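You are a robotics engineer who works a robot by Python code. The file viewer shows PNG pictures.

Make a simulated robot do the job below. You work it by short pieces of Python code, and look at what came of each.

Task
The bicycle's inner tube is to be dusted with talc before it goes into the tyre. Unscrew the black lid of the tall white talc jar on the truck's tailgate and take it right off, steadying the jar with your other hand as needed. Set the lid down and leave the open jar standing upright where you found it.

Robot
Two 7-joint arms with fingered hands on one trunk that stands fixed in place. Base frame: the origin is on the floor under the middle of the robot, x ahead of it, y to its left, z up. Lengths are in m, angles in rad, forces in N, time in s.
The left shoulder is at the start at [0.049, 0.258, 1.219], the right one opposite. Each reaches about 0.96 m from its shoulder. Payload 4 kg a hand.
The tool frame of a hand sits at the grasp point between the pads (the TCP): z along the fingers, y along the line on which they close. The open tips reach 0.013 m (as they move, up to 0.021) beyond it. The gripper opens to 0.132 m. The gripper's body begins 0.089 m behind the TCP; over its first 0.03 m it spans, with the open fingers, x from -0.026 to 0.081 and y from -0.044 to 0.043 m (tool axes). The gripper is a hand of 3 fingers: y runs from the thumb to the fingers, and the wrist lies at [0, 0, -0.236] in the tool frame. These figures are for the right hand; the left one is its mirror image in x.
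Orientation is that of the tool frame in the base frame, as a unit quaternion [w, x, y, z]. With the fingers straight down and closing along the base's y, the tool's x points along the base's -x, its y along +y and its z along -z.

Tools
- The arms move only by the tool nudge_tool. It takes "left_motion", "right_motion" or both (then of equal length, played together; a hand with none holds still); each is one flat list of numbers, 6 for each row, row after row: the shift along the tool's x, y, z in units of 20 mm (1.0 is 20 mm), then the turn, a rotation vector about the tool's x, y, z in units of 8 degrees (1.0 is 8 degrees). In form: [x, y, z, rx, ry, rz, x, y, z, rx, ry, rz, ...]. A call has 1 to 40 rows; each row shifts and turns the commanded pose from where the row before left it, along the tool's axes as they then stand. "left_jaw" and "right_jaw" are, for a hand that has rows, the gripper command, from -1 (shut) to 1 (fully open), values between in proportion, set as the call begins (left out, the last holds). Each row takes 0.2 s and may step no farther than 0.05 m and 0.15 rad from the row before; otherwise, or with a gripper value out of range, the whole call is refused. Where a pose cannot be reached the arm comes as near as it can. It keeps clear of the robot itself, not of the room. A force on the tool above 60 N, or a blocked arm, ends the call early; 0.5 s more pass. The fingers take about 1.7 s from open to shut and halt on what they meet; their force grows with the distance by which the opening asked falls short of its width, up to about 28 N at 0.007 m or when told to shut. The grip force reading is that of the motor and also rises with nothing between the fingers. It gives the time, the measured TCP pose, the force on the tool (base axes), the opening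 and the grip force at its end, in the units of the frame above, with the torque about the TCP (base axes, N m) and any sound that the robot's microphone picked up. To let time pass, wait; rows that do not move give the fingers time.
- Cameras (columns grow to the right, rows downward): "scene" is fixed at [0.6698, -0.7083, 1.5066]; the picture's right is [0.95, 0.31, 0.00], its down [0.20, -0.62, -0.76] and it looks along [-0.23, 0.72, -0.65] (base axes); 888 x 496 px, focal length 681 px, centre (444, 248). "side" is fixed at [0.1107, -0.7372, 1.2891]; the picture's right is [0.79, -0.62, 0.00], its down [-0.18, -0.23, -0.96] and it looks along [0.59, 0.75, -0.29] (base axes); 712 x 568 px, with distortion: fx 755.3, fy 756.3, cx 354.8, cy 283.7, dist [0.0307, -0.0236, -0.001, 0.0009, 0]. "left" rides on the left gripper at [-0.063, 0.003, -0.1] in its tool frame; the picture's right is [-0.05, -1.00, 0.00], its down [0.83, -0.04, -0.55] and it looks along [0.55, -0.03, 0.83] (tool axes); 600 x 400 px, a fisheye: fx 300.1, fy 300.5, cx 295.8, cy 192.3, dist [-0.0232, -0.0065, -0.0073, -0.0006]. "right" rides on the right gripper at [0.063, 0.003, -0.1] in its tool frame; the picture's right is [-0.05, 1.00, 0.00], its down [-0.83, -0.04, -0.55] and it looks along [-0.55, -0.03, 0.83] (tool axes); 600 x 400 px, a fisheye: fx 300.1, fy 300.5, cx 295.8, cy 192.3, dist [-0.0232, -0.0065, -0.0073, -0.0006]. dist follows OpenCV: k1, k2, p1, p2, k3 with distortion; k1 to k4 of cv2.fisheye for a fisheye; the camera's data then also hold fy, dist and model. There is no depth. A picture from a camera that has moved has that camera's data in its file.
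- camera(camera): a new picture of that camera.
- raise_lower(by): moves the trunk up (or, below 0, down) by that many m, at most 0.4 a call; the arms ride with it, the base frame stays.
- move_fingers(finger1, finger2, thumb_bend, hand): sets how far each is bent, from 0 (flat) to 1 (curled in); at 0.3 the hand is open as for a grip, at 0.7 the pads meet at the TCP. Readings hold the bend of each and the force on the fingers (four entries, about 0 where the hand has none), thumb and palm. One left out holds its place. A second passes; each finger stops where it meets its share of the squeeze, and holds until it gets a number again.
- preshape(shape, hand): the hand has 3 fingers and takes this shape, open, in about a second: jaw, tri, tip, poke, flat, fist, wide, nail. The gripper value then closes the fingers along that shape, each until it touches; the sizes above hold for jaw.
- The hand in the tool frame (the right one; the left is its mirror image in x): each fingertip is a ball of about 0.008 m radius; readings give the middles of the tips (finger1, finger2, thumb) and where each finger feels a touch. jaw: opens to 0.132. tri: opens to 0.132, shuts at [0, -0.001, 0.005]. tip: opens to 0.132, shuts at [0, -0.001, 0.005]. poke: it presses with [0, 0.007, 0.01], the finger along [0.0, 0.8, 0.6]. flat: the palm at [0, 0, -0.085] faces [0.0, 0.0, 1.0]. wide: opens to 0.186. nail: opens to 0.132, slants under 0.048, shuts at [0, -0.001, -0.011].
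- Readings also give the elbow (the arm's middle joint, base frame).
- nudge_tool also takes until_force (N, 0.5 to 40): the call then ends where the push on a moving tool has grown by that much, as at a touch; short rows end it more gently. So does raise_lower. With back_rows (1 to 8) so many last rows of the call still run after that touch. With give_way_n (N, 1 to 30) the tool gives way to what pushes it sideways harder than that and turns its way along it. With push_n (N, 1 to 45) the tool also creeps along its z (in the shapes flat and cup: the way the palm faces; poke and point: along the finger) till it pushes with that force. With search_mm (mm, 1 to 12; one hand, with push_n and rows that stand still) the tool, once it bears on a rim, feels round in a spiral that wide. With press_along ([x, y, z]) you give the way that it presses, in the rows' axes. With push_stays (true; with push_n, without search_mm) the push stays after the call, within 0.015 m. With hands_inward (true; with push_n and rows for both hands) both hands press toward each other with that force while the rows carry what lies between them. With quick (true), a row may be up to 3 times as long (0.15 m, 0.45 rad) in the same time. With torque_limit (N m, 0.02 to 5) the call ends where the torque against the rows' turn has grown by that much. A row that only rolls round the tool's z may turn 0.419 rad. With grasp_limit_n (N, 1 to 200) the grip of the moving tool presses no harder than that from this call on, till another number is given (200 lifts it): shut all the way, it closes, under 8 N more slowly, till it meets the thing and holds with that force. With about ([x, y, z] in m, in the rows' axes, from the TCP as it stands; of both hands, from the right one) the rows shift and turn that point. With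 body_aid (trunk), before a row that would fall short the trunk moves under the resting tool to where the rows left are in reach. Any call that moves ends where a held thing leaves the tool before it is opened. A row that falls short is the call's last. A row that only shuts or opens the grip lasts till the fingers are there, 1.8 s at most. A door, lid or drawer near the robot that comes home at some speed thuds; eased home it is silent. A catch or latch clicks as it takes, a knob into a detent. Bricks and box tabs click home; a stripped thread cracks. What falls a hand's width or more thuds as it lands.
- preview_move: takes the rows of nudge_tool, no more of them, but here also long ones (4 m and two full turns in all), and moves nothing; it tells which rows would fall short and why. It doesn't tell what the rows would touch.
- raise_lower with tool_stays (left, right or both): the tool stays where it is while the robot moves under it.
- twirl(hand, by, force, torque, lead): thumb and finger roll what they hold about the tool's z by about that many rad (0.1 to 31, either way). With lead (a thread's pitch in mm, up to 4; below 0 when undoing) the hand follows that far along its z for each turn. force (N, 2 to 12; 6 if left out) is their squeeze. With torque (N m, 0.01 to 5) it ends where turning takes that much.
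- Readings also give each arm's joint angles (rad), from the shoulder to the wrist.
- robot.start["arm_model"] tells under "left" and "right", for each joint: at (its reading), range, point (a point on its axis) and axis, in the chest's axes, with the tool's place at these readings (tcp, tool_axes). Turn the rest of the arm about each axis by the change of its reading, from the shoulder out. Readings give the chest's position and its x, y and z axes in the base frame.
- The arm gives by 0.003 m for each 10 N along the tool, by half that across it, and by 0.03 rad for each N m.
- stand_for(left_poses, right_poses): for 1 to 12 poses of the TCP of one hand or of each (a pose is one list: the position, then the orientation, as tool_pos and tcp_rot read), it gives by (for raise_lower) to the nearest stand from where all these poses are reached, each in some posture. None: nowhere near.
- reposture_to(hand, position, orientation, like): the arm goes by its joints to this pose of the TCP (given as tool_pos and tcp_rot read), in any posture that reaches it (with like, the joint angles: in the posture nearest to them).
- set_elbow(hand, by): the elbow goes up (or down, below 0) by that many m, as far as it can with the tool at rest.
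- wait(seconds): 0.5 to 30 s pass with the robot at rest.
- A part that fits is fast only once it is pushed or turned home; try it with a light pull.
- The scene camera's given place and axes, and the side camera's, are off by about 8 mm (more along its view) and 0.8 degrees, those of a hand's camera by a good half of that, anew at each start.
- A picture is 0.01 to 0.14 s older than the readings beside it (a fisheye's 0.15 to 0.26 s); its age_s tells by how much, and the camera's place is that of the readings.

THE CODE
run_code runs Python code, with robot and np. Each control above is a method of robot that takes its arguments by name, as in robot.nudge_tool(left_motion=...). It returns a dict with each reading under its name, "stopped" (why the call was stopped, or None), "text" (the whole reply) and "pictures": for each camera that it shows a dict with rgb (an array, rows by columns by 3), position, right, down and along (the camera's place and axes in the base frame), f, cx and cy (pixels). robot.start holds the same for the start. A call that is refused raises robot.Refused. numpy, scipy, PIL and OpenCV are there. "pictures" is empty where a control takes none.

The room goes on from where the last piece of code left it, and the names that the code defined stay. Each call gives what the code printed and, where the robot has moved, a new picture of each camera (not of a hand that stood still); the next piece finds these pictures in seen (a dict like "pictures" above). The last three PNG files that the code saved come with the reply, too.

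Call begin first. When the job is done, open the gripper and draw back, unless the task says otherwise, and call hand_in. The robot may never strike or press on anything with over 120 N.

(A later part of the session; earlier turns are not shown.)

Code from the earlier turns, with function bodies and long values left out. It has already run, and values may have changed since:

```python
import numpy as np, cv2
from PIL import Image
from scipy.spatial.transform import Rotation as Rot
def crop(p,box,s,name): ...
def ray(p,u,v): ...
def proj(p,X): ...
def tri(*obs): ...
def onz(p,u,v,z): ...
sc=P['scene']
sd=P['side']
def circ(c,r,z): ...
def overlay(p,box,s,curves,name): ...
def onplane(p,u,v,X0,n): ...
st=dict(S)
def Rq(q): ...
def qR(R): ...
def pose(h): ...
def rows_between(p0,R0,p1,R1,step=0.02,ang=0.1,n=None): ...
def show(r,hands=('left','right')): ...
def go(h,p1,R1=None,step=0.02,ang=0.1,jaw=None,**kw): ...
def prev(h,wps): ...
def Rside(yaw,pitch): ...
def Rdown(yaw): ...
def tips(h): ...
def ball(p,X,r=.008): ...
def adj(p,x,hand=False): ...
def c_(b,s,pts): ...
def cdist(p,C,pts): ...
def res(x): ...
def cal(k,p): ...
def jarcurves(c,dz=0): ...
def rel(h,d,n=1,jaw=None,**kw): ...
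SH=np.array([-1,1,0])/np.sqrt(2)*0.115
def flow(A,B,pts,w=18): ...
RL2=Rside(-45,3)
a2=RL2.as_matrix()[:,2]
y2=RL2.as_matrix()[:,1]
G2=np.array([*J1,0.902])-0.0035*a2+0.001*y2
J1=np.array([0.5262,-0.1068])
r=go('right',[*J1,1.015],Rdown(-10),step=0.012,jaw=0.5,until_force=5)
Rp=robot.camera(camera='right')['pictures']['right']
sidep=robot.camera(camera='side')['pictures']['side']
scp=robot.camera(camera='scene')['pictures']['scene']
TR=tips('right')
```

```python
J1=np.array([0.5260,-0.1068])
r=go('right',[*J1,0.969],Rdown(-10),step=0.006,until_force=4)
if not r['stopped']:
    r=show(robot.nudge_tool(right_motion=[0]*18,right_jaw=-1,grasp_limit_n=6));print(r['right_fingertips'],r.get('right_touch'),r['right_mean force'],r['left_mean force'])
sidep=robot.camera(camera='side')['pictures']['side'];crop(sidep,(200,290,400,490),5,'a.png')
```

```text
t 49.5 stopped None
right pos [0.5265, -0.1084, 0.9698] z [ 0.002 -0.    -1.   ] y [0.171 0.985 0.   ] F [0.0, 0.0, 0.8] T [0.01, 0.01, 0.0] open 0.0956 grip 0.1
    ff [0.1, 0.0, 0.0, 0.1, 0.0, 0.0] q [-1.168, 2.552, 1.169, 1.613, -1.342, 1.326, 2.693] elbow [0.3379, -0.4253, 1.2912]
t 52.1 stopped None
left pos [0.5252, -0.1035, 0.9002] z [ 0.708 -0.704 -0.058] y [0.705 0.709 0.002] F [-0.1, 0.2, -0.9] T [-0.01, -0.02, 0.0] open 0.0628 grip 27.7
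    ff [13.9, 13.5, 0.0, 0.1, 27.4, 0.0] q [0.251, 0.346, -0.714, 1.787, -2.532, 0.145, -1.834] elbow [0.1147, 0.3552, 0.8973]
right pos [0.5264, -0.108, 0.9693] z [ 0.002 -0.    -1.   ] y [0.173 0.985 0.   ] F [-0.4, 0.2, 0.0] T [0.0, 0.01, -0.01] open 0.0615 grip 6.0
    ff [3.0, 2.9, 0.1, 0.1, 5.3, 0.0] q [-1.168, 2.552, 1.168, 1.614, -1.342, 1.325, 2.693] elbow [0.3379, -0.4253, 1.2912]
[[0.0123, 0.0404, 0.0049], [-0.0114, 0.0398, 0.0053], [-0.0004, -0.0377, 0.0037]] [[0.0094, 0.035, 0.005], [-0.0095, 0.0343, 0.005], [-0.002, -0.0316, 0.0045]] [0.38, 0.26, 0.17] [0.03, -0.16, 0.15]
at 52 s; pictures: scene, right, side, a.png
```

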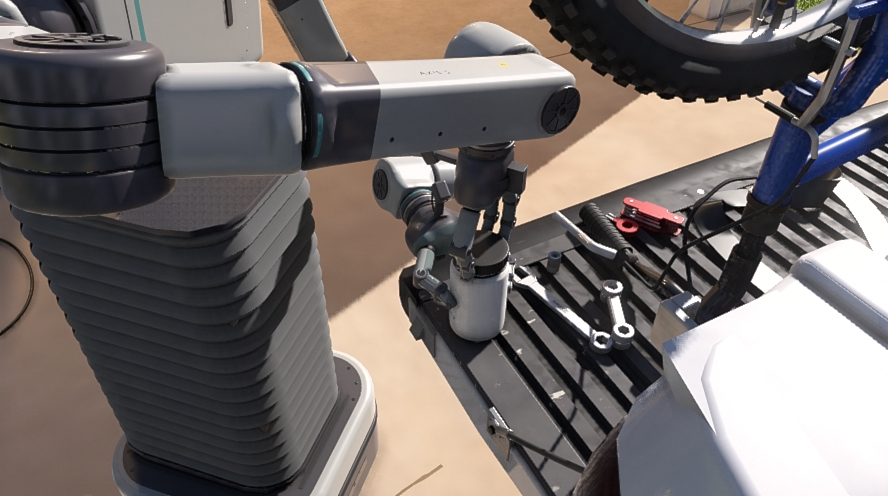

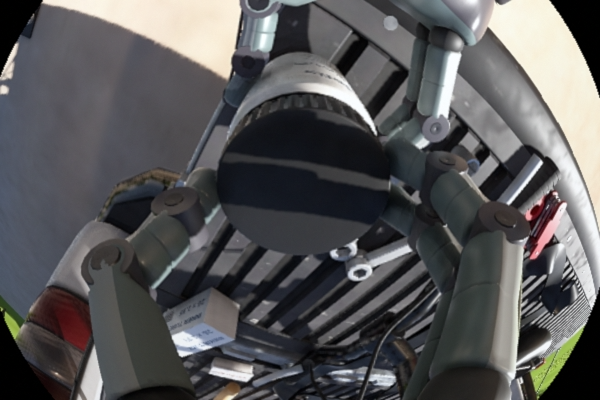

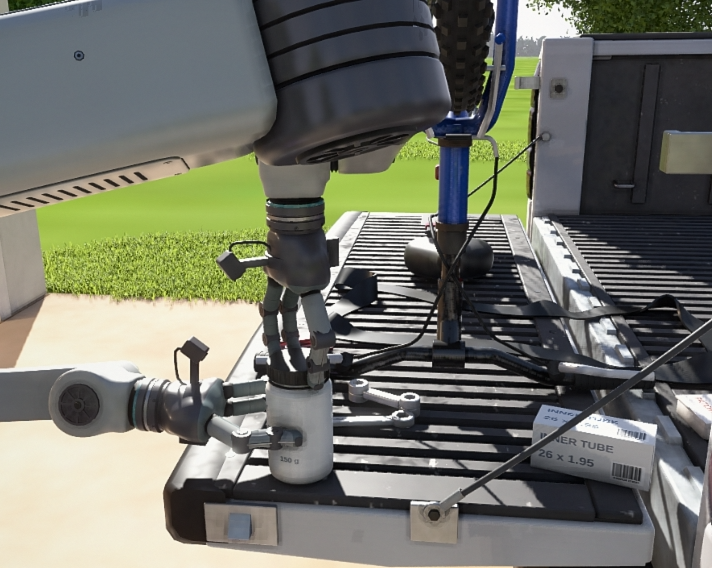

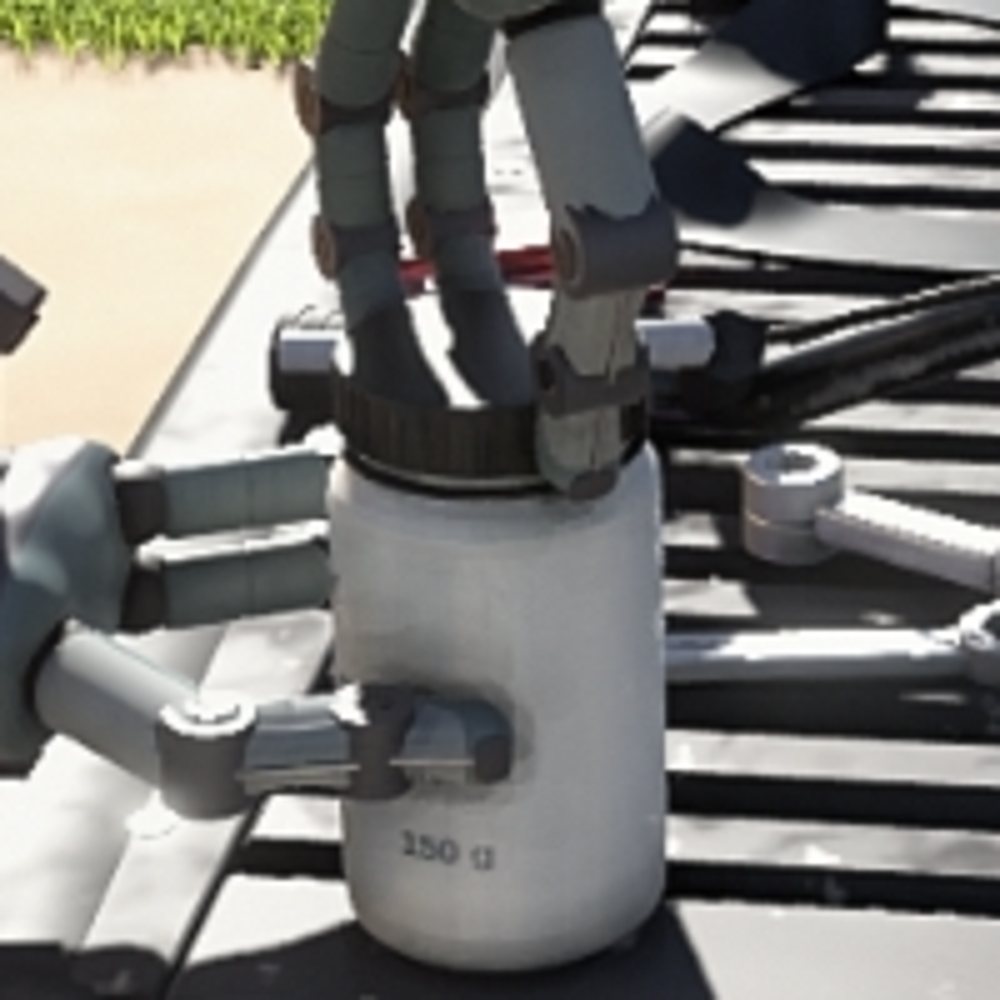

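```python
def centre():
    T=np.array(st['right_fingertips'])[:,:2];A=2*(T[1:]-T[0]);b=(T[1:]**2).sum(1)-(T[0]**2).sum()
    c=np.linalg.solve(A,b);return c,np.linalg.norm(T[0]-c)
def yawR(): y=pose('right')[1].as_matrix()[:,1];return np.degrees(np.arctan2(-y[0],y[1]))
r=show(robot.nudge_tool(right_motion=[0]*18,right_jaw=-1,grasp_limit_n=200));print(r['right_fingertips'],centre())
Lref=robot.camera(camera='left')['pictures']['left']['rgb']
AB=[0.0005,0.0018,0]
def turn(deg,n,up=0,**kw):
    r=show(robot.nudge_tool(right_motion=[0,0,-up/n/0.02,0,0,-deg/n/8]*n+[0]*12,about=AB,**kw))
    print('yaw',yawR(),'meanF',r.get('right_mean force'),r.get('left_mean force'),'tips',r['right_fingertips'],centre())
    for l in r['text'].split('\n'):
        if 'sound' in l or 'heard' in l or 'click' in l:print(l)
    return r
r=turn(20,10,0.0001,torque_limit=1.5)
B=robot.camera(camera='left')['pictures']['left']['rgb']
print(flow(Lref,B,[(300,170),(250,160),(350,170),(330,235)]))
Image.fromarray(np.vstack([Lref,B])).save('a.png')
```

```text
t 52.8 stopped None
left pos [0.5253, -0.1035, 0.9002] z [ 0.709 -0.702 -0.059] y [0.704 0.711 0.003] F [0.4, 0.7, 1.0] T [0.02, -0.01, 0.06] open 0.0628 grip 27.9
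    ff [14.1, 13.5, 0.0, 0.1, 27.4, 0.0] q [0.25, 0.344, -0.712, 1.787, -2.534, 0.145, -1.834] elbow [0.1147, 0.3552, 0.8973]
right pos [0.5271, -0.1074, 0.9679] z [ 0.002  0.002 -1.   ] y [0.173 0.985 0.002] F [0.0, -0.6, 0.4] T [0.06, -0.02, -0.05] open 0.059 grip 28.0
    ff [13.3, 13.3, 0.0, 0.1, 26.2, 0.0] q [-1.168, 2.552, 1.168, 1.614, -1.342, 1.323, 2.695] elbow [0.3379, -0.4253, 1.2912]
[[0.0123, 0.0404, 0.0049], [-0.0125, 0.0392, 0.0048], [-0.0001, -0.0357, 0.0039]] (array([0.0017, 0.0031]), np.float64(0.03881137441212831))
t 56.1 stopped None
left pos [0.5279, -0.1019, 0.9011] z [ 0.732 -0.678 -0.059] y [0.68  0.733 0.004] F [-0.8, -1.7, 2.0] T [0.02, -0.05, 0.89] open 0.0633 grip 28.1
    ff [15.4, 15.1, 0.1, 0.0, 32.0, 0.1] q [0.206, 0.305, -0.672, 1.794, -2.569, 0.161, -1.852] elbow [0.1051, 0.3373, 0.8908]
right pos [0.5284, -0.1078, 0.9696] z [ 0.008  0.007 -1.   ] y [-0.142  0.99   0.005] F [1.2, 2.2, 0.8] T [0.08, -0.02, -0.88] open 0.0589 grip 28.7
    ff [12.5, 15.7, 0.0, 0.0, 28.7, 0.1] q [-1.164, 2.55, 1.164, 1.618, -1.342, 1.314, 2.377] elbow [0.3402, -0.4234, 1.2949]
yaw 8.148034599205163 meanF [0.64, 2.25, 1.0] [-0.39, -1.54, 2.54] tips [[0.0123, 0.0404, 0.0049], [-0.0127, 0.0401, 0.0055], [0.0006, -0.0365, 0.0045]] (array([0.0002, 0.0029]), np.float64(0.03939513523979931))
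[[-2.1696 -0.5107]
 [10.4813  1.7377]
 [-2.4623  1.3689]
 [-7.8513 -0.3498]]
at 56 s; pictures: scene, right, side, a.png
```

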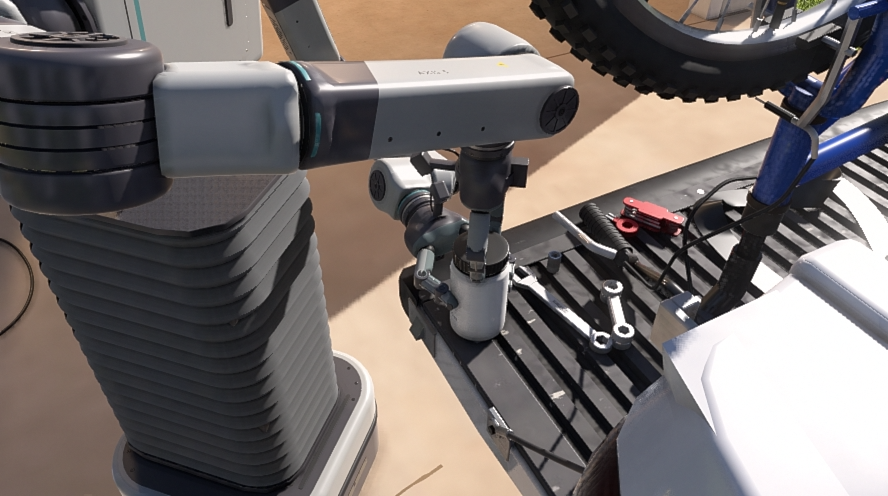

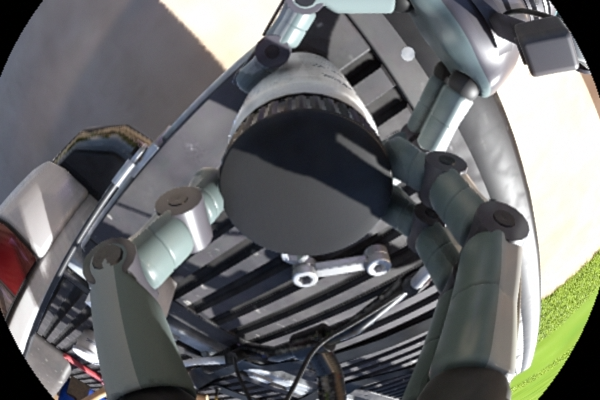

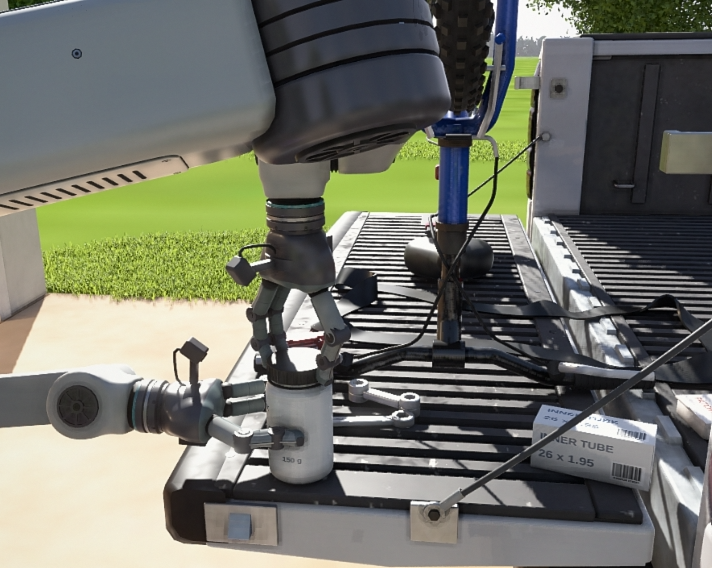

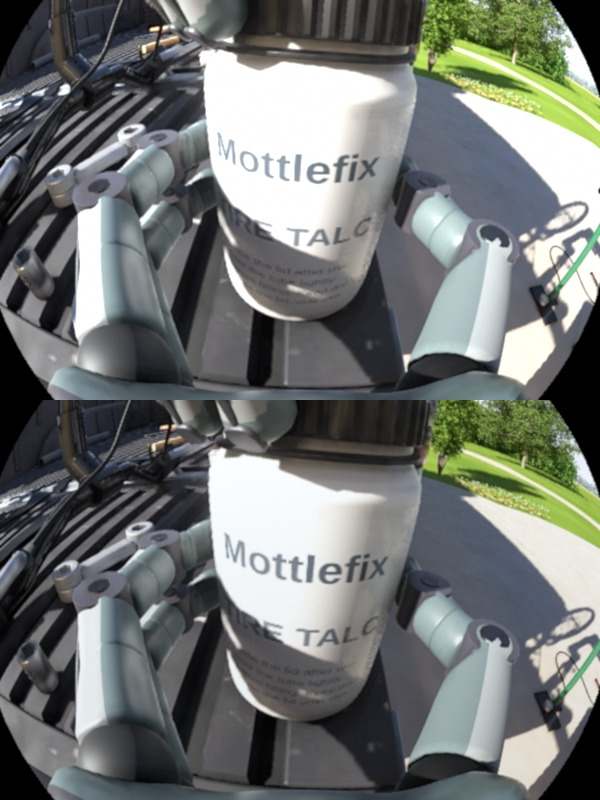

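```python
R0img=seen['right']['rgb'];L0img=B
r=turn(12,6,0.0001,torque_limit=0.8)
R1img=robot.camera(camera='right')['pictures']['right']['rgb']
r=turn(12,6,0.0001,torque_limit=0.8)
R2img=robot.camera(camera='right')['pictures']['right']['rgb'];L2img=robot.camera(camera='left')['pictures']['left']['rgb']
g=lambda im:(255*(im/255.)**0.6).astype(np.uint8)
Image.fromarray(g(np.vstack([x[70:150,200:410] for x in (R0img,R1img,R2img)]))).resize((1050,1200),Image.BICUBIC).save('a.png')
Image.fromarray(np.vstack([L0img,L2img])).save('b.png')
```

```text
t 58.0 stopped None
left pos [0.5255, -0.1022, 0.8996] z [ 0.711 -0.7   -0.059] y [0.702 0.712 0.003] F [0.2, 0.1, 0.1] T [-0.03, -0.02, 0.12] open 0.0627 grip 28.4
    ff [14.3, 14.1, 0.1, 0.0, 28.4, 0.1] q [0.248, 0.342, -0.71, 1.787, -2.534, 0.147, -1.836] elbow [0.1137, 0.353, 0.8963]
right pos [0.528, -0.1078, 0.9697] z [ 0.004  0.001 -1.   ] y [-0.371  0.929 -0.001] F [-0.5, -0.5, 1.5] T [0.05, 0.02, -0.11] open 0.0588 grip 28.1
    ff [13.8, 14.5, 0.0, 0.0, 27.2, 0.0] q [-1.166, 2.552, 1.164, 1.613, -1.337, 1.319, 2.136] elbow [0.3401, -0.4223, 1.2916]
yaw 21.78828090979108 meanF [-0.71, -0.09, 1.13] [0.23, -0.45, 0.69] tips [[0.0123, 0.0404, 0.0049], [-0.0127, 0.0401, 0.0055], [0.0006, -0.0365, 0.0045]] (array([0.0002, 0.0029]), np.float64(0.03939513523979931))
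t 59.6 stopped None
left pos [0.5257, -0.1026, 0.8996] z [ 0.709 -0.702 -0.059] y [0.704 0.711 0.003] F [0.8, -1.5, -1.0] T [0.01, -0.01, 0.04] open 0.0627 grip 28.1
    ff [13.6, 13.9, 0.0, 0.1, 28.1, 0.0] q [0.25, 0.342, -0.712, 1.785, -2.536, 0.147, -1.836] elbow [0.1167, 0.3532, 0.8969]
right pos [0.5286, -0.108, 0.97] z [ 0.002 -0.001 -1.   ] y [-0.553  0.833 -0.002] F [-0.9, 2.0, -0.2] T [0.13, 0.09, -0.08] open 0.0587 grip 28.1
    ff [14.3, 15.5, 0.0, 0.0, 26.5, 0.0] q [-1.162, 2.553, 1.161, 1.613, -1.337, 1.319, 1.93] elbow [0.3396, -0.4209, 1.2945]
yaw 33.607000540620994 meanF [-0.57, 2.27, 1.05] [0.68, -1.48, -0.14] tips [[0.0123, 0.0404, 0.0049], [-0.0127, 0.0401, 0.0055], [0.0006, -0.0365, 0.0045]] (array([0.0002, 0.0029]), np.float64(0.03939513523979931))
at 60 s; pictures: scene, right, side, a.png, b.png
```

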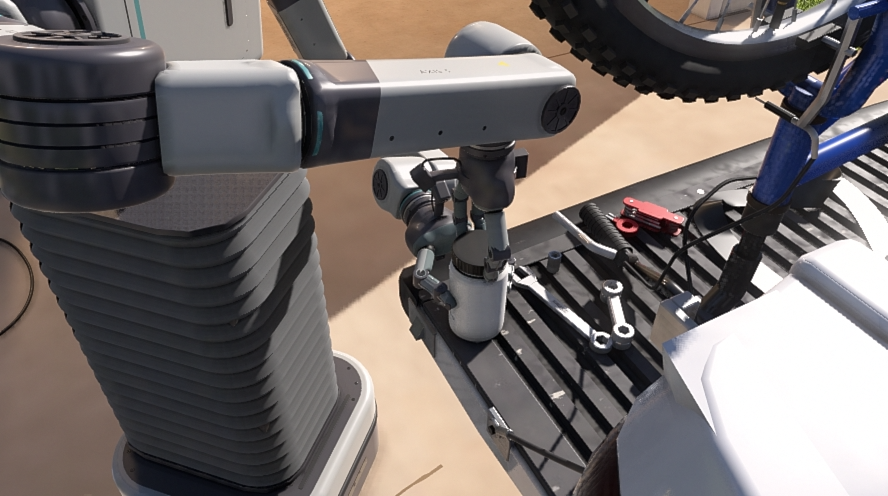

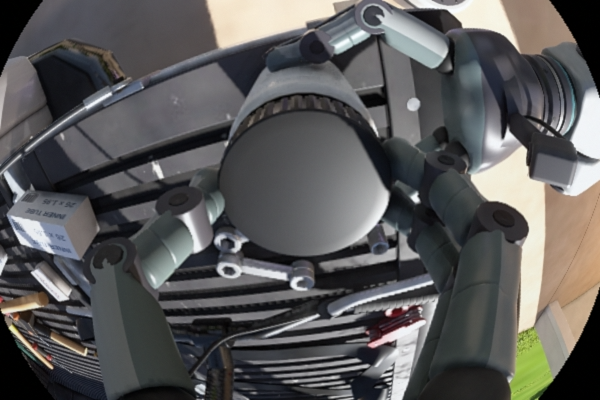

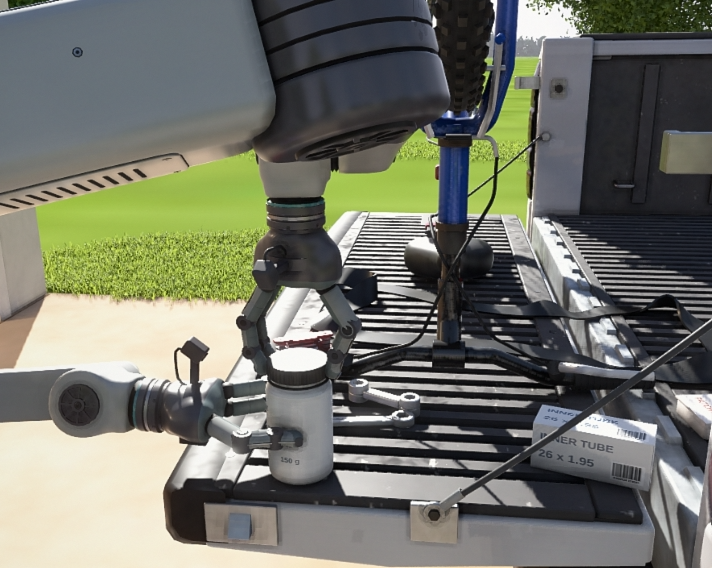

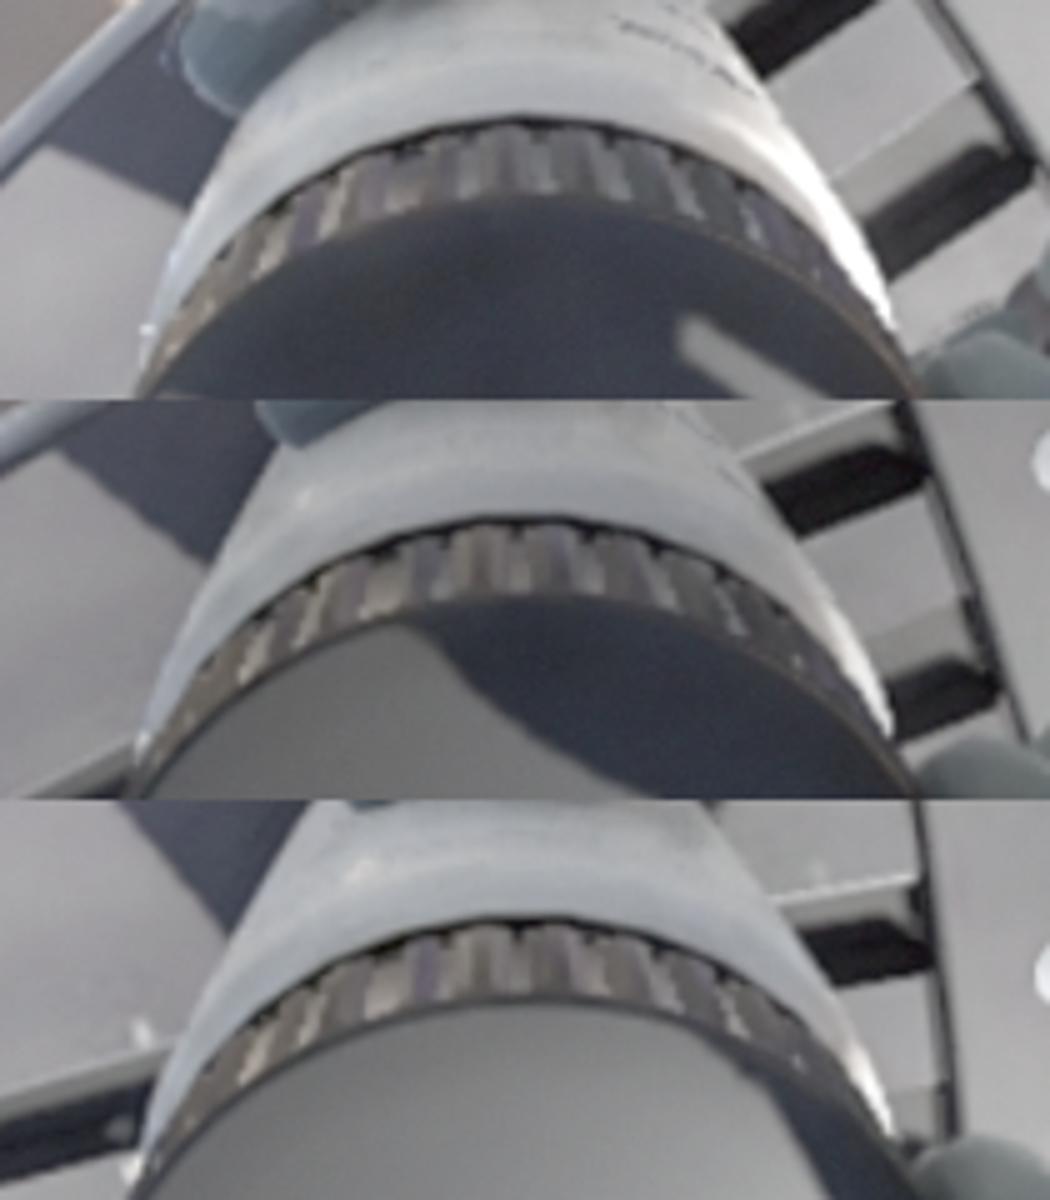

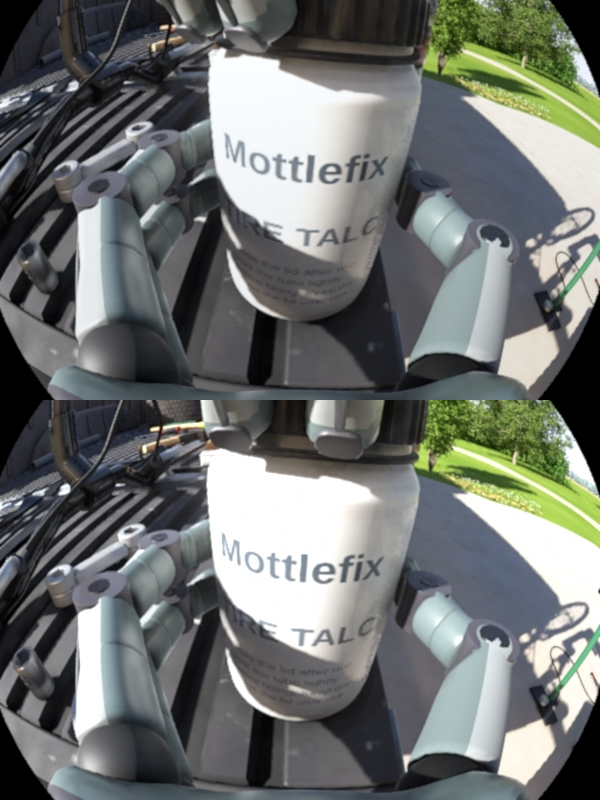

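```python
TOT=44
def step(deg=30,pull=0.7,n=5):
    global TOT
    F=np.array(st['right_mean force']);p,R=pose('right')
    d=np.array([F[0]*0.00025,F[1]*0.00025,0.00001*deg+np.clip((F[2]+pull)*0.00025,-0.001,0.001)])
    rows=[]
    for i in range(n):
        rows+=list(R.inv().apply(d/n)/0.02)+[0,0,-deg/n/8];R=R*Rot.from_rotvec([0,0,-np.radians(deg/n)])
    r=robot.nudge_tool(right_motion=[float(x) for x in rows]+[0]*18,about=AB,torque_limit=0.6);st.update(r);TOT+=deg
    print(TOT,'yaw %.1f'%yawR(),r['right_tool_pos'],'F',r.get('right_mean force'),'T',r['right_torque'],'L',r.get('left_mean force'),'q7',r['right_joint angles'][6],'op',r['right_opening'],r['stopped'],[ (k,r[k]) for k in r if 'sound' in k])
    return r
AB=[0.0003,0.0025,0]
for i in range(4):
    r=step()
    if r['stopped'] or np.linalg.norm(r['right_mean force'])>8:break
crop(robot.camera(camera='left')['pictures']['left'],(120,0,500,330),3,'a.png')
```

```text
74 yaw 63.6 [0.5277, -0.109, 0.9696] F [-0.79, 2.17, 0.15] T [0.05, 0.08, -0.05] L [0.92, -2.48, 0.11] q7 1.4 op 0.0587 None []
104 yaw 69.6 [0.527, -0.1068, 0.9709] F None T [0.07, 0.06, -0.07] L None q7 1.299 op 0.0587 None []
Traceback (most recent call last):
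  File "code24", line 16, in <module>
    if r['stopped'] or np.linalg.norm(r['right_mean force'])>8:break
                                      ~^^^^^^^^^^^^^^^^^^^^
KeyError: 'right_mean force'
at 62 s; pictures: scene, right, side
```

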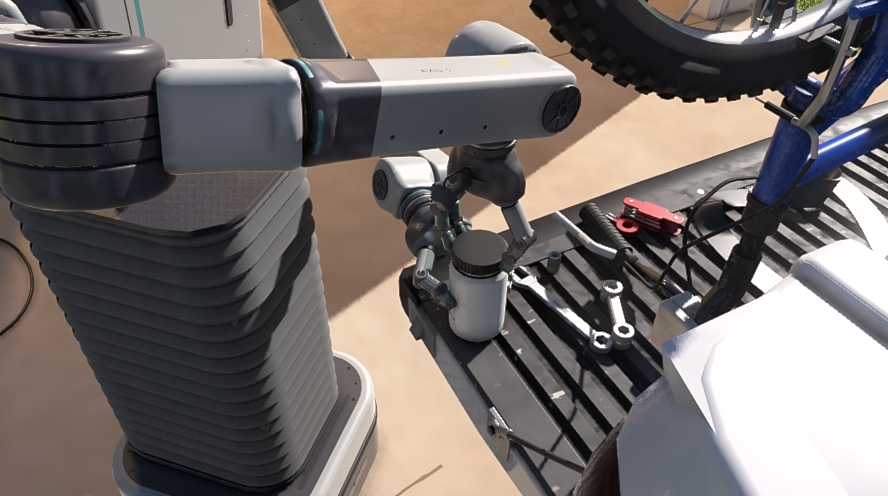

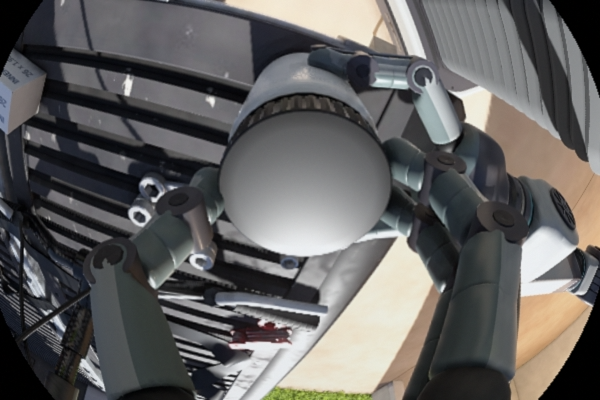

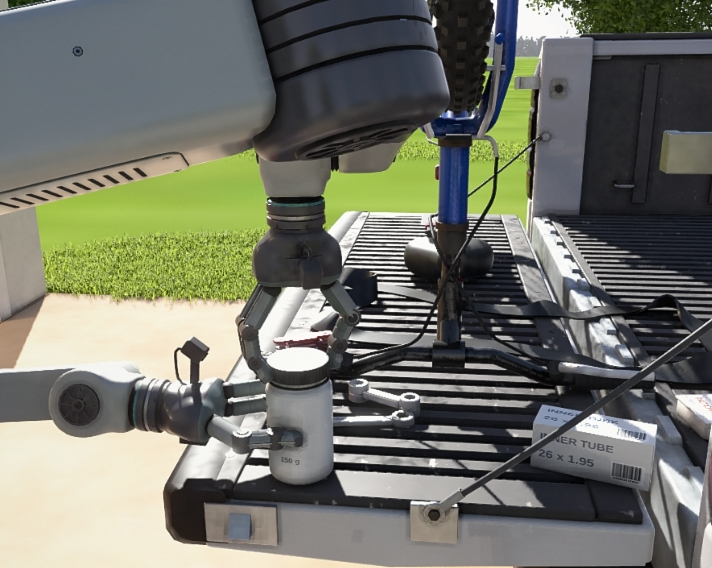

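```python
print(r['text'])
```

```text
t: 61.9
left_tool_pos: [0.5258, -0.1026, 0.8997]
left_tcp_rot: [0.635, 0.277, 0.673, -0.258]
left_ft_force: [1.4, -0.4, -0.1]
left_torque: [0.01, -0.02, 0.08]
left_opening: 0.0626
left_gripper_force: 27.9
left_shape: jaw
left_bend: [0.52, 0.53, 0.5]
left_finger forces: [13.8, 13.6, 0.1, 0.1, 28.1, 0.1]
left_fingertips: [[-0.0122, 0.0364, 0.0051], [0.0124, 0.0366, 0.0056], [-0.0001, -0.0432, 0.0034]]
left_touch: [[-0.0117, 0.0322, 0.0051], [0.0106, 0.0317, 0.0052], [0.0004, -0.0389, 0.0017]]
left_joint angles: [0.25, 0.342, -0.712, 1.785, -2.536, 0.147, -1.836]
left_elbow: [0.1167, 0.3532, 0.8969]
right_tool_pos: [0.527, -0.1068, 0.9709]
right_tcp_rot: [0.002, -0.571, 0.821, 0.001]
right_ft_force: [0.7, 1.9, 1.6]
right_torque: [0.07, 0.06, -0.07]
right_opening: 0.0587
right_gripper_force: 27.7
right_shape: jaw
right_bend: [0.51, 0.51, 0.53]
right_finger forces: [13.8, 15.3, 0.1, 0.0, 27.3, 0.0]
right_fingertips: [[0.0123, 0.0404, 0.0049], [-0.0127, 0.0401, 0.0055], [0.0006, -0.0365, 0.0045]]
right_touch: [[0.01, 0.0347, 0.005], [-0.0104, 0.0352, 0.0046], [-0.0012, -0.0308, 0.0046]]
right_joint angles: [-1.161, 2.557, 1.159, 1.609, -1.33, 1.318, 1.299]
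right_elbow: [0.3376, -0.4206, 1.2925]
right hand out of reach, approached as far as the arm can: row 2 (row 2: joint 1, 2 at its end (1 is at the shoulder); short by 0.003 m and 0.105 rad)
right joints allow a turn about the tool's z of: [1.571, -4.189]
trunk travel left (down, up): [-0.25, 0.212]
chest position: [0.0141, 0.0003, 1.2229]
chest axes: [[0.9929, 0.0, -0.1192], [0.0, 1.0, 0.0003], [0.1192, -0.0003, 0.9929]]
at 62 s; pictures: none, as the robot has not moved
```

```python
TOT=80
r=show(robot.set_elbow(hand='right',by=-0.07))
r=show(robot.wait(seconds=0.5));print(r['right_mean force'],r['left_mean force'])
print(robot.preview_move(right_motion=[0,0,-0.02,0,0,-30/8]*7)['text'])
```

```text
t 62.3 stopped None
left pos [0.5258, -0.1026, 0.8997] z [ 0.711 -0.7   -0.059] y [0.702 0.712 0.003] F [0.6, -1.2, 0.4] T [0.01, -0.06, 0.06] open 0.0626 grip 28.4
    ff [13.9, 13.6, 0.0, 0.0, 28.1, 0.0] q [0.248, 0.342, -0.712, 1.785, -2.536, 0.147, -1.836] elbow [0.1136, 0.3507, 0.8983]
right pos [0.5269, -0.1068, 0.9709] z [ 0.002  0.004 -1.   ] y [-0.938  0.348 -0.001] F [0.3, 0.6, 0.9] T [0.05, 0.03, -0.04] open 0.0587 grip 27.8
    ff [13.7, 15.1, 0.0, 0.0, 27.2, 0.1] q [-1.161, 2.557, 1.159, 1.609, -1.33, 1.318, 1.3] elbow [0.3376, -0.4206, 1.2925]
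t 62.8 stopped None
left pos [0.5258, -0.1026, 0.8997] z [ 0.709 -0.703 -0.058] y [0.704 0.71  0.004] F [0.6, -2.0, 0.7] T [0.06, -0.03, 0.1] open 0.0626 grip 28.0
    ff [13.8, 13.6, 0.0, 0.1, 28.1, 0.1] q [0.248, 0.342, -0.712, 1.785, -2.536, 0.147, -1.836] elbow [0.1136, 0.3507, 0.8983]
right pos [0.5269, -0.1068, 0.9709] z [ 0.002  0.004 -1.   ] y [-0.938  0.348 -0.001] F [0.2, 0.3, -0.1] T [0.03, 0.01, -0.08] open 0.0587 grip 28.0
    ff [13.8, 15.2, 0.0, 0.0, 27.3, 0.1] q [-1.161, 2.557, 1.159, 1.609, -1.33, 1.318, 1.3] elbow [0.3376, -0.4206, 1.2925]
[0.27, 1.35, 0.92] [0.56, -1.3, 0.59]
every row is in reach
right fingertips at the last pose, as now bent (base frame): [[0.566, -0.089, 0.969], [0.57, -0.113, 0.969], [0.493, -0.114, 0.969]]
at 63 s; pictures: scene, side
```

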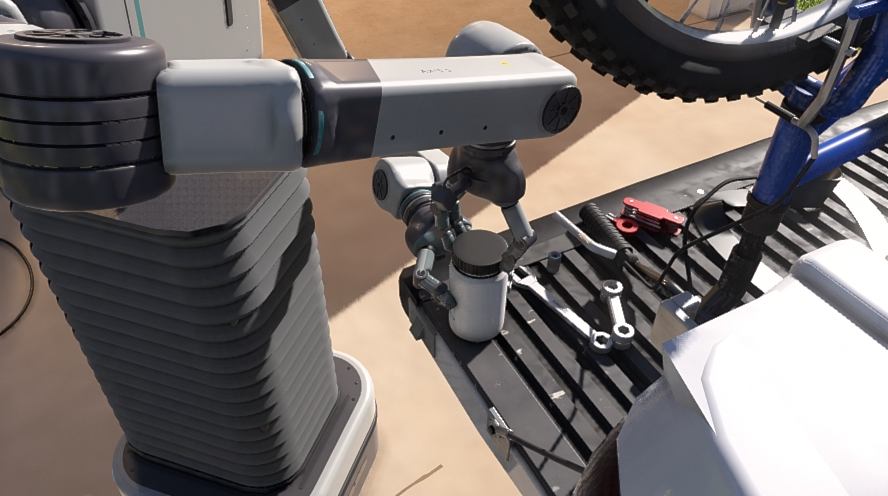

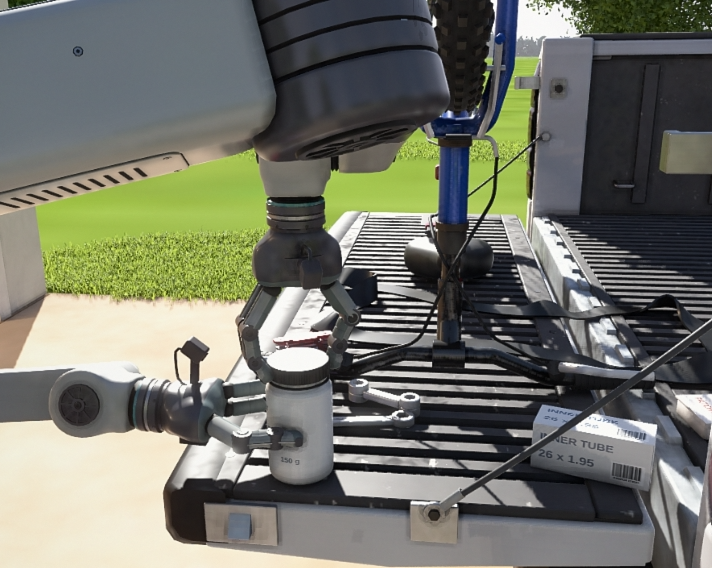

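```python
r=show(robot.nudge_tool(right_motion=[0]*6,right_jaw=0.28),('right',))
r=show(robot.raise_lower(by=-0.06,tool_stays='both'));print(r['chest position'],r['chest axes'])
r=show(robot.wait(seconds=0.5));print(r['right_mean force'],r['left_mean force'])
```

```text
t 64.3 stopped None
right pos [0.5269, -0.1072, 0.9718] z [ 0.003  0.002 -1.   ] y [-0.938  0.348 -0.002] F [0.4, -0.7, 0.4] T [0.0, -0.02, -0.03] open 0.0847 grip 0.0
    ff [0.0, 0.0, 0.0, 0.0, 0.1, 0.0] q [-1.159, 2.557, 1.159, 1.611, -1.332, 1.318, 1.299] elbow [0.3393, -0.4229, 1.2944]
t 66.0 stopped None
left pos [0.525, -0.1026, 0.8997] z [ 0.71  -0.701 -0.06 ] y [0.703 0.711 0.004] F [0.5, -0.4, -0.9] T [-0.01, -0.02, -0.01] open 0.0625 grip 27.9
    ff [14.1, 13.9, 0.0, 0.1, 28.0, 0.1] q [0.215, 0.267, -0.592, 1.997, -2.59, 0.36, -1.869] elbow [0.1067, 0.3302, 0.8224]
right pos [0.5281, -0.1087, 0.9716] z [ 0.01   0.007 -1.   ] y [-0.938  0.345 -0.007] F [-0.7, -0.4, -0.1] T [0.01, 0.0, -0.03] open 0.0848 grip 0.0
    ff [0.1, 0.0, 0.1, 0.0, 0.0, 0.0] q [-0.995, 2.506, 1.227, 1.695, -1.283, 1.421, 1.34] elbow [0.346, -0.4385, 1.2543]
[0.0378, -0.0008, 1.1602] [[0.9815, 0.0001, -0.1912], [0.0, 1.0, 0.0005], [0.1912, -0.0005, 0.9815]]
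t 66.5 stopped None
left pos [0.5253, -0.1026, 0.8996] z [ 0.709 -0.702 -0.059] y [0.704 0.711 0.003] F [0.1, -0.1, -0.2] T [0.0, -0.03, -0.04] open 0.0625 grip 27.9
    ff [14.2, 13.8, 0.1, 0.0, 28.1, 0.0] q [0.215, 0.267, -0.592, 1.997, -2.59, 0.358, -1.869] elbow [0.1067, 0.3302, 0.8224]
right pos [0.5288, -0.107, 0.9712] z [ 0.01   0.007 -1.   ] y [-0.938  0.345 -0.007] F [1.0, 0.1, -0.3] T [-0.03, 0.01, -0.03] open 0.0848 grip 0.1
    ff [0.1, 0.0, 0.0, 0.1, 0.1, 0.1] q [-0.997, 2.506, 1.227, 1.693, -1.285, 1.421, 1.339] elbow [0.346, -0.4385, 1.2543]
[-0.09, -0.1, -0.28] [-0.2, -0.29, -0.94]
at 66 s; pictures: scene, right, side
```

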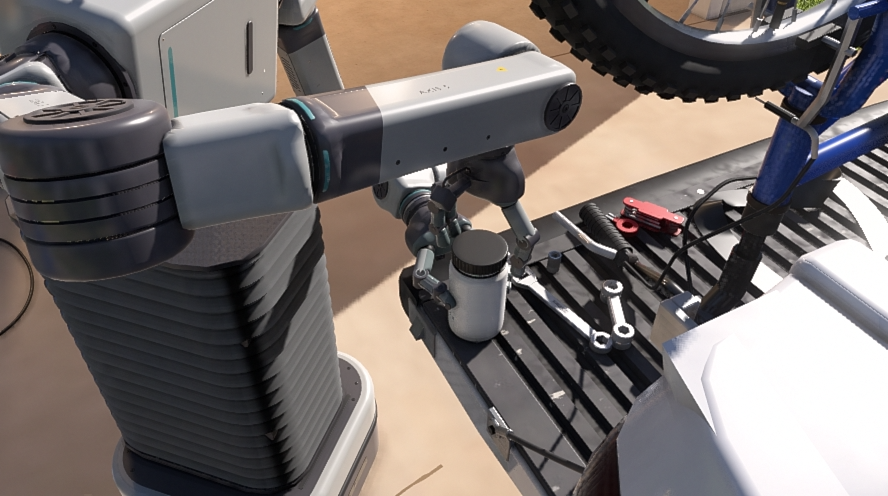

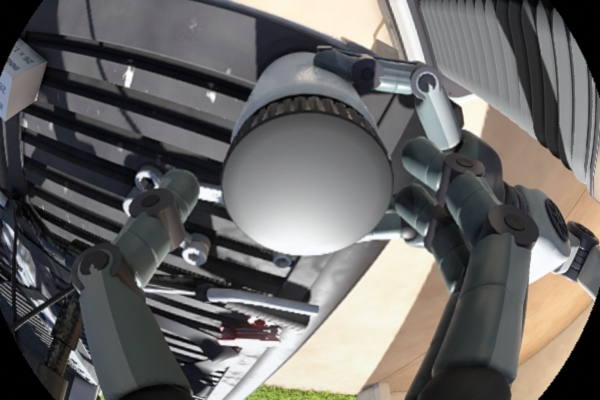

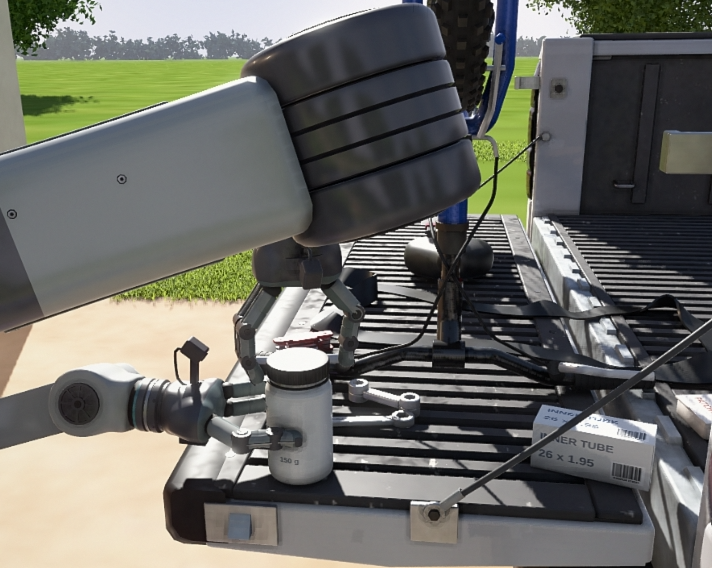

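```python
J1=np.array([0.5248,-0.1062])
r=go('right',[*J1,0.9705],Rdown(-12),ang=0.14,until_force=4)
Rp=robot.camera(camera='right')['pictures']['right']
overlay(cal('right',Rp),(100,40,500,320),3,jarcurves(J1,0.001)[:2],'a.png')
if not r['stopped']:
    r=show(robot.nudge_tool(right_motion=[0]*18,right_jaw=-1,grasp_limit_n=6),('right',));print(centre(),r['right_mean force'],r['left_mean force'])
```

```text
t 69.2 stopped None
right pos [0.5249, -0.1063, 0.9688] z [-0.    -0.004 -1.   ] y [ 0.207  0.978 -0.004] F [0.0, 0.3, -0.3] T [0.0, -0.01, 0.0] open 0.0848 grip 0.1
    ff [0.1, 0.0, 0.1, 0.0, 0.0, 0.0] q [-0.897, 2.541, 1.1, 1.702, -1.197, 1.354, 2.745] elbow [0.3409, -0.4316, 1.2783]
t 71.1 stopped None
right pos [0.5247, -0.1061, 0.9684] z [-0.002 -0.004 -1.   ] y [ 0.209  0.978 -0.004] F [-0.2, 0.8, -0.7] T [0.03, -0.01, -0.03] open 0.0611 grip 6.0
    ff [2.7, 3.2, 0.1, 0.0, 5.4, 0.0] q [-0.899, 2.541, 1.1, 1.702, -1.197, 1.353, 2.745] elbow [0.3409, -0.4316, 1.2783]
(array([-0.0012, -0.0011]), np.float64(0.04044935259094648)) [0.26, 0.32, 0.05] [0.02, -0.28, -1.5]
at 71 s; pictures: scene, right, side, a.png
```

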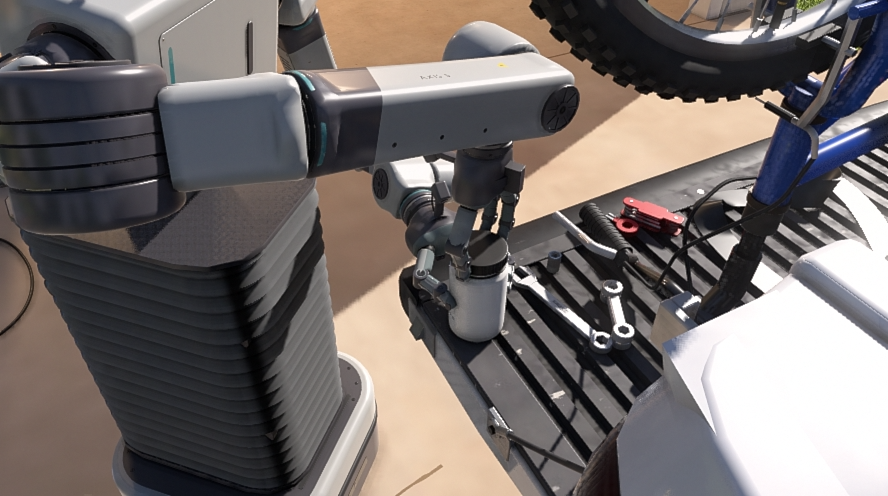

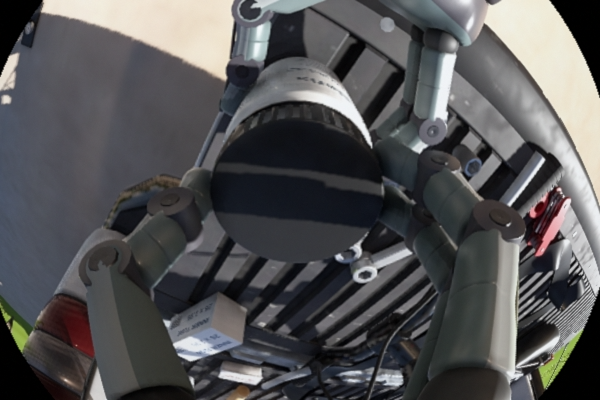

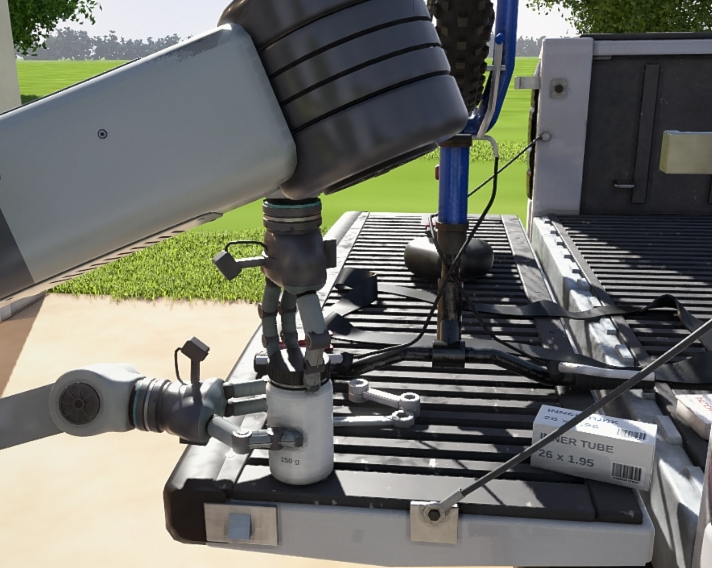

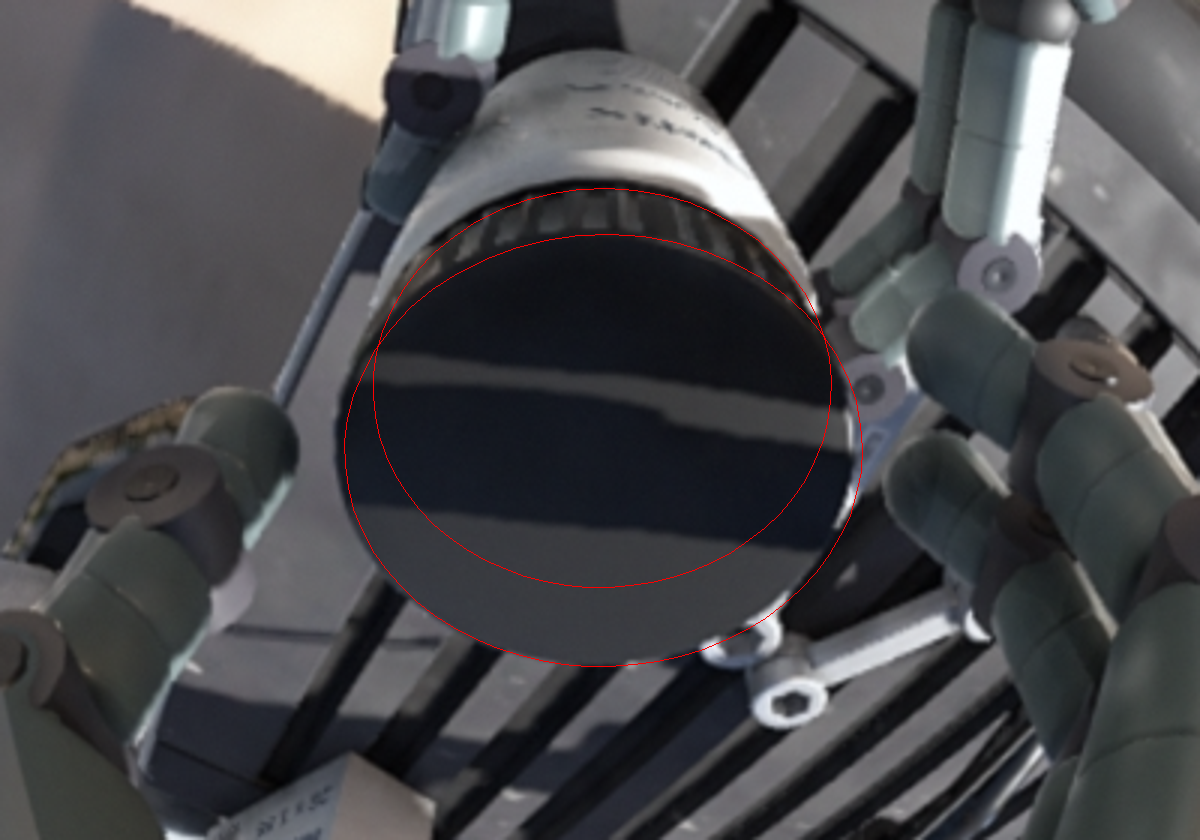

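```python
r=show(robot.nudge_tool(right_motion=[0]*18,right_jaw=-1,grasp_limit_n=16),('right',));print(centre())
AB=[-0.0005,-0.0006,0]
for i in range(6):
    r=step()
    if r['stopped'] or 'right_mean force' not in r or np.linalg.norm(r['right_mean force'])>8:
        print(r['text']);break
crop(robot.camera(camera='left')['pictures']['left'],(120,0,500,330),3,'a.png')
```

```text
t 71.8 stopped None
right pos [0.5247, -0.1061, 0.9684] z [-0.002 -0.004 -1.   ] y [ 0.207  0.978 -0.004] F [-0.3, 0.0, 0.5] T [-0.01, 0.0, 0.01] open 0.0599 grip 15.8
    ff [7.2, 7.9, 0.0, 0.0, 14.5, 0.1] q [-0.899, 2.541, 1.1, 1.702, -1.197, 1.353, 2.745] elbow [0.3409, -0.4316, 1.2783]
(array([-0.0033, -0.001 ]), np.float64(0.03980199013328651))
110 yaw 17.8 [0.5245, -0.1068, 0.969] F [-0.33, 0.53, 0.37] T [0.07, 0.02, -0.07] L [-0.2, -0.5, -0.7] q7 2.238 op 0.0592 None []
140 yaw 48.1 [0.5235, -0.1076, 0.969] F [0.12, 0.16, -1.16] T [-0.06, -0.04, -0.04] L [-0.29, 0.05, 0.58] q7 1.717 op 0.059 None []
170 yaw 77.7 [0.5237, -0.108, 0.9695] F [0.43, -0.96, -0.11] T [0.02, -0.06, -0.07] L [-0.72, 0.82, 1.72] q7 1.199 op 0.0589 None []
200 yaw 107.7 [0.5237, -0.1086, 0.9701] F [0.69, -0.29, -2.09] T [0.02, -0.03, -0.05] L [-0.93, 0.19, 0.69] q7 0.679 op 0.0588 None []
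230 yaw 137.7 [0.5241, -0.1088, 0.9705] F [2.12, 0.05, -1.62] T [0.02, -0.03, -0.03] L [-2.13, -0.24, 1.73] q7 0.152 op 0.0588 None []
260 yaw 168.1 [0.5254, -0.1071, 0.9703] F [2.38, 0.82, -1.07] T [-0.03, -0.01, -0.05] L [-2.38, -0.37, 1.11] q7 -0.372 op 0.0588 None []
at 83 s; pictures: scene, right, left, side, a.png
```

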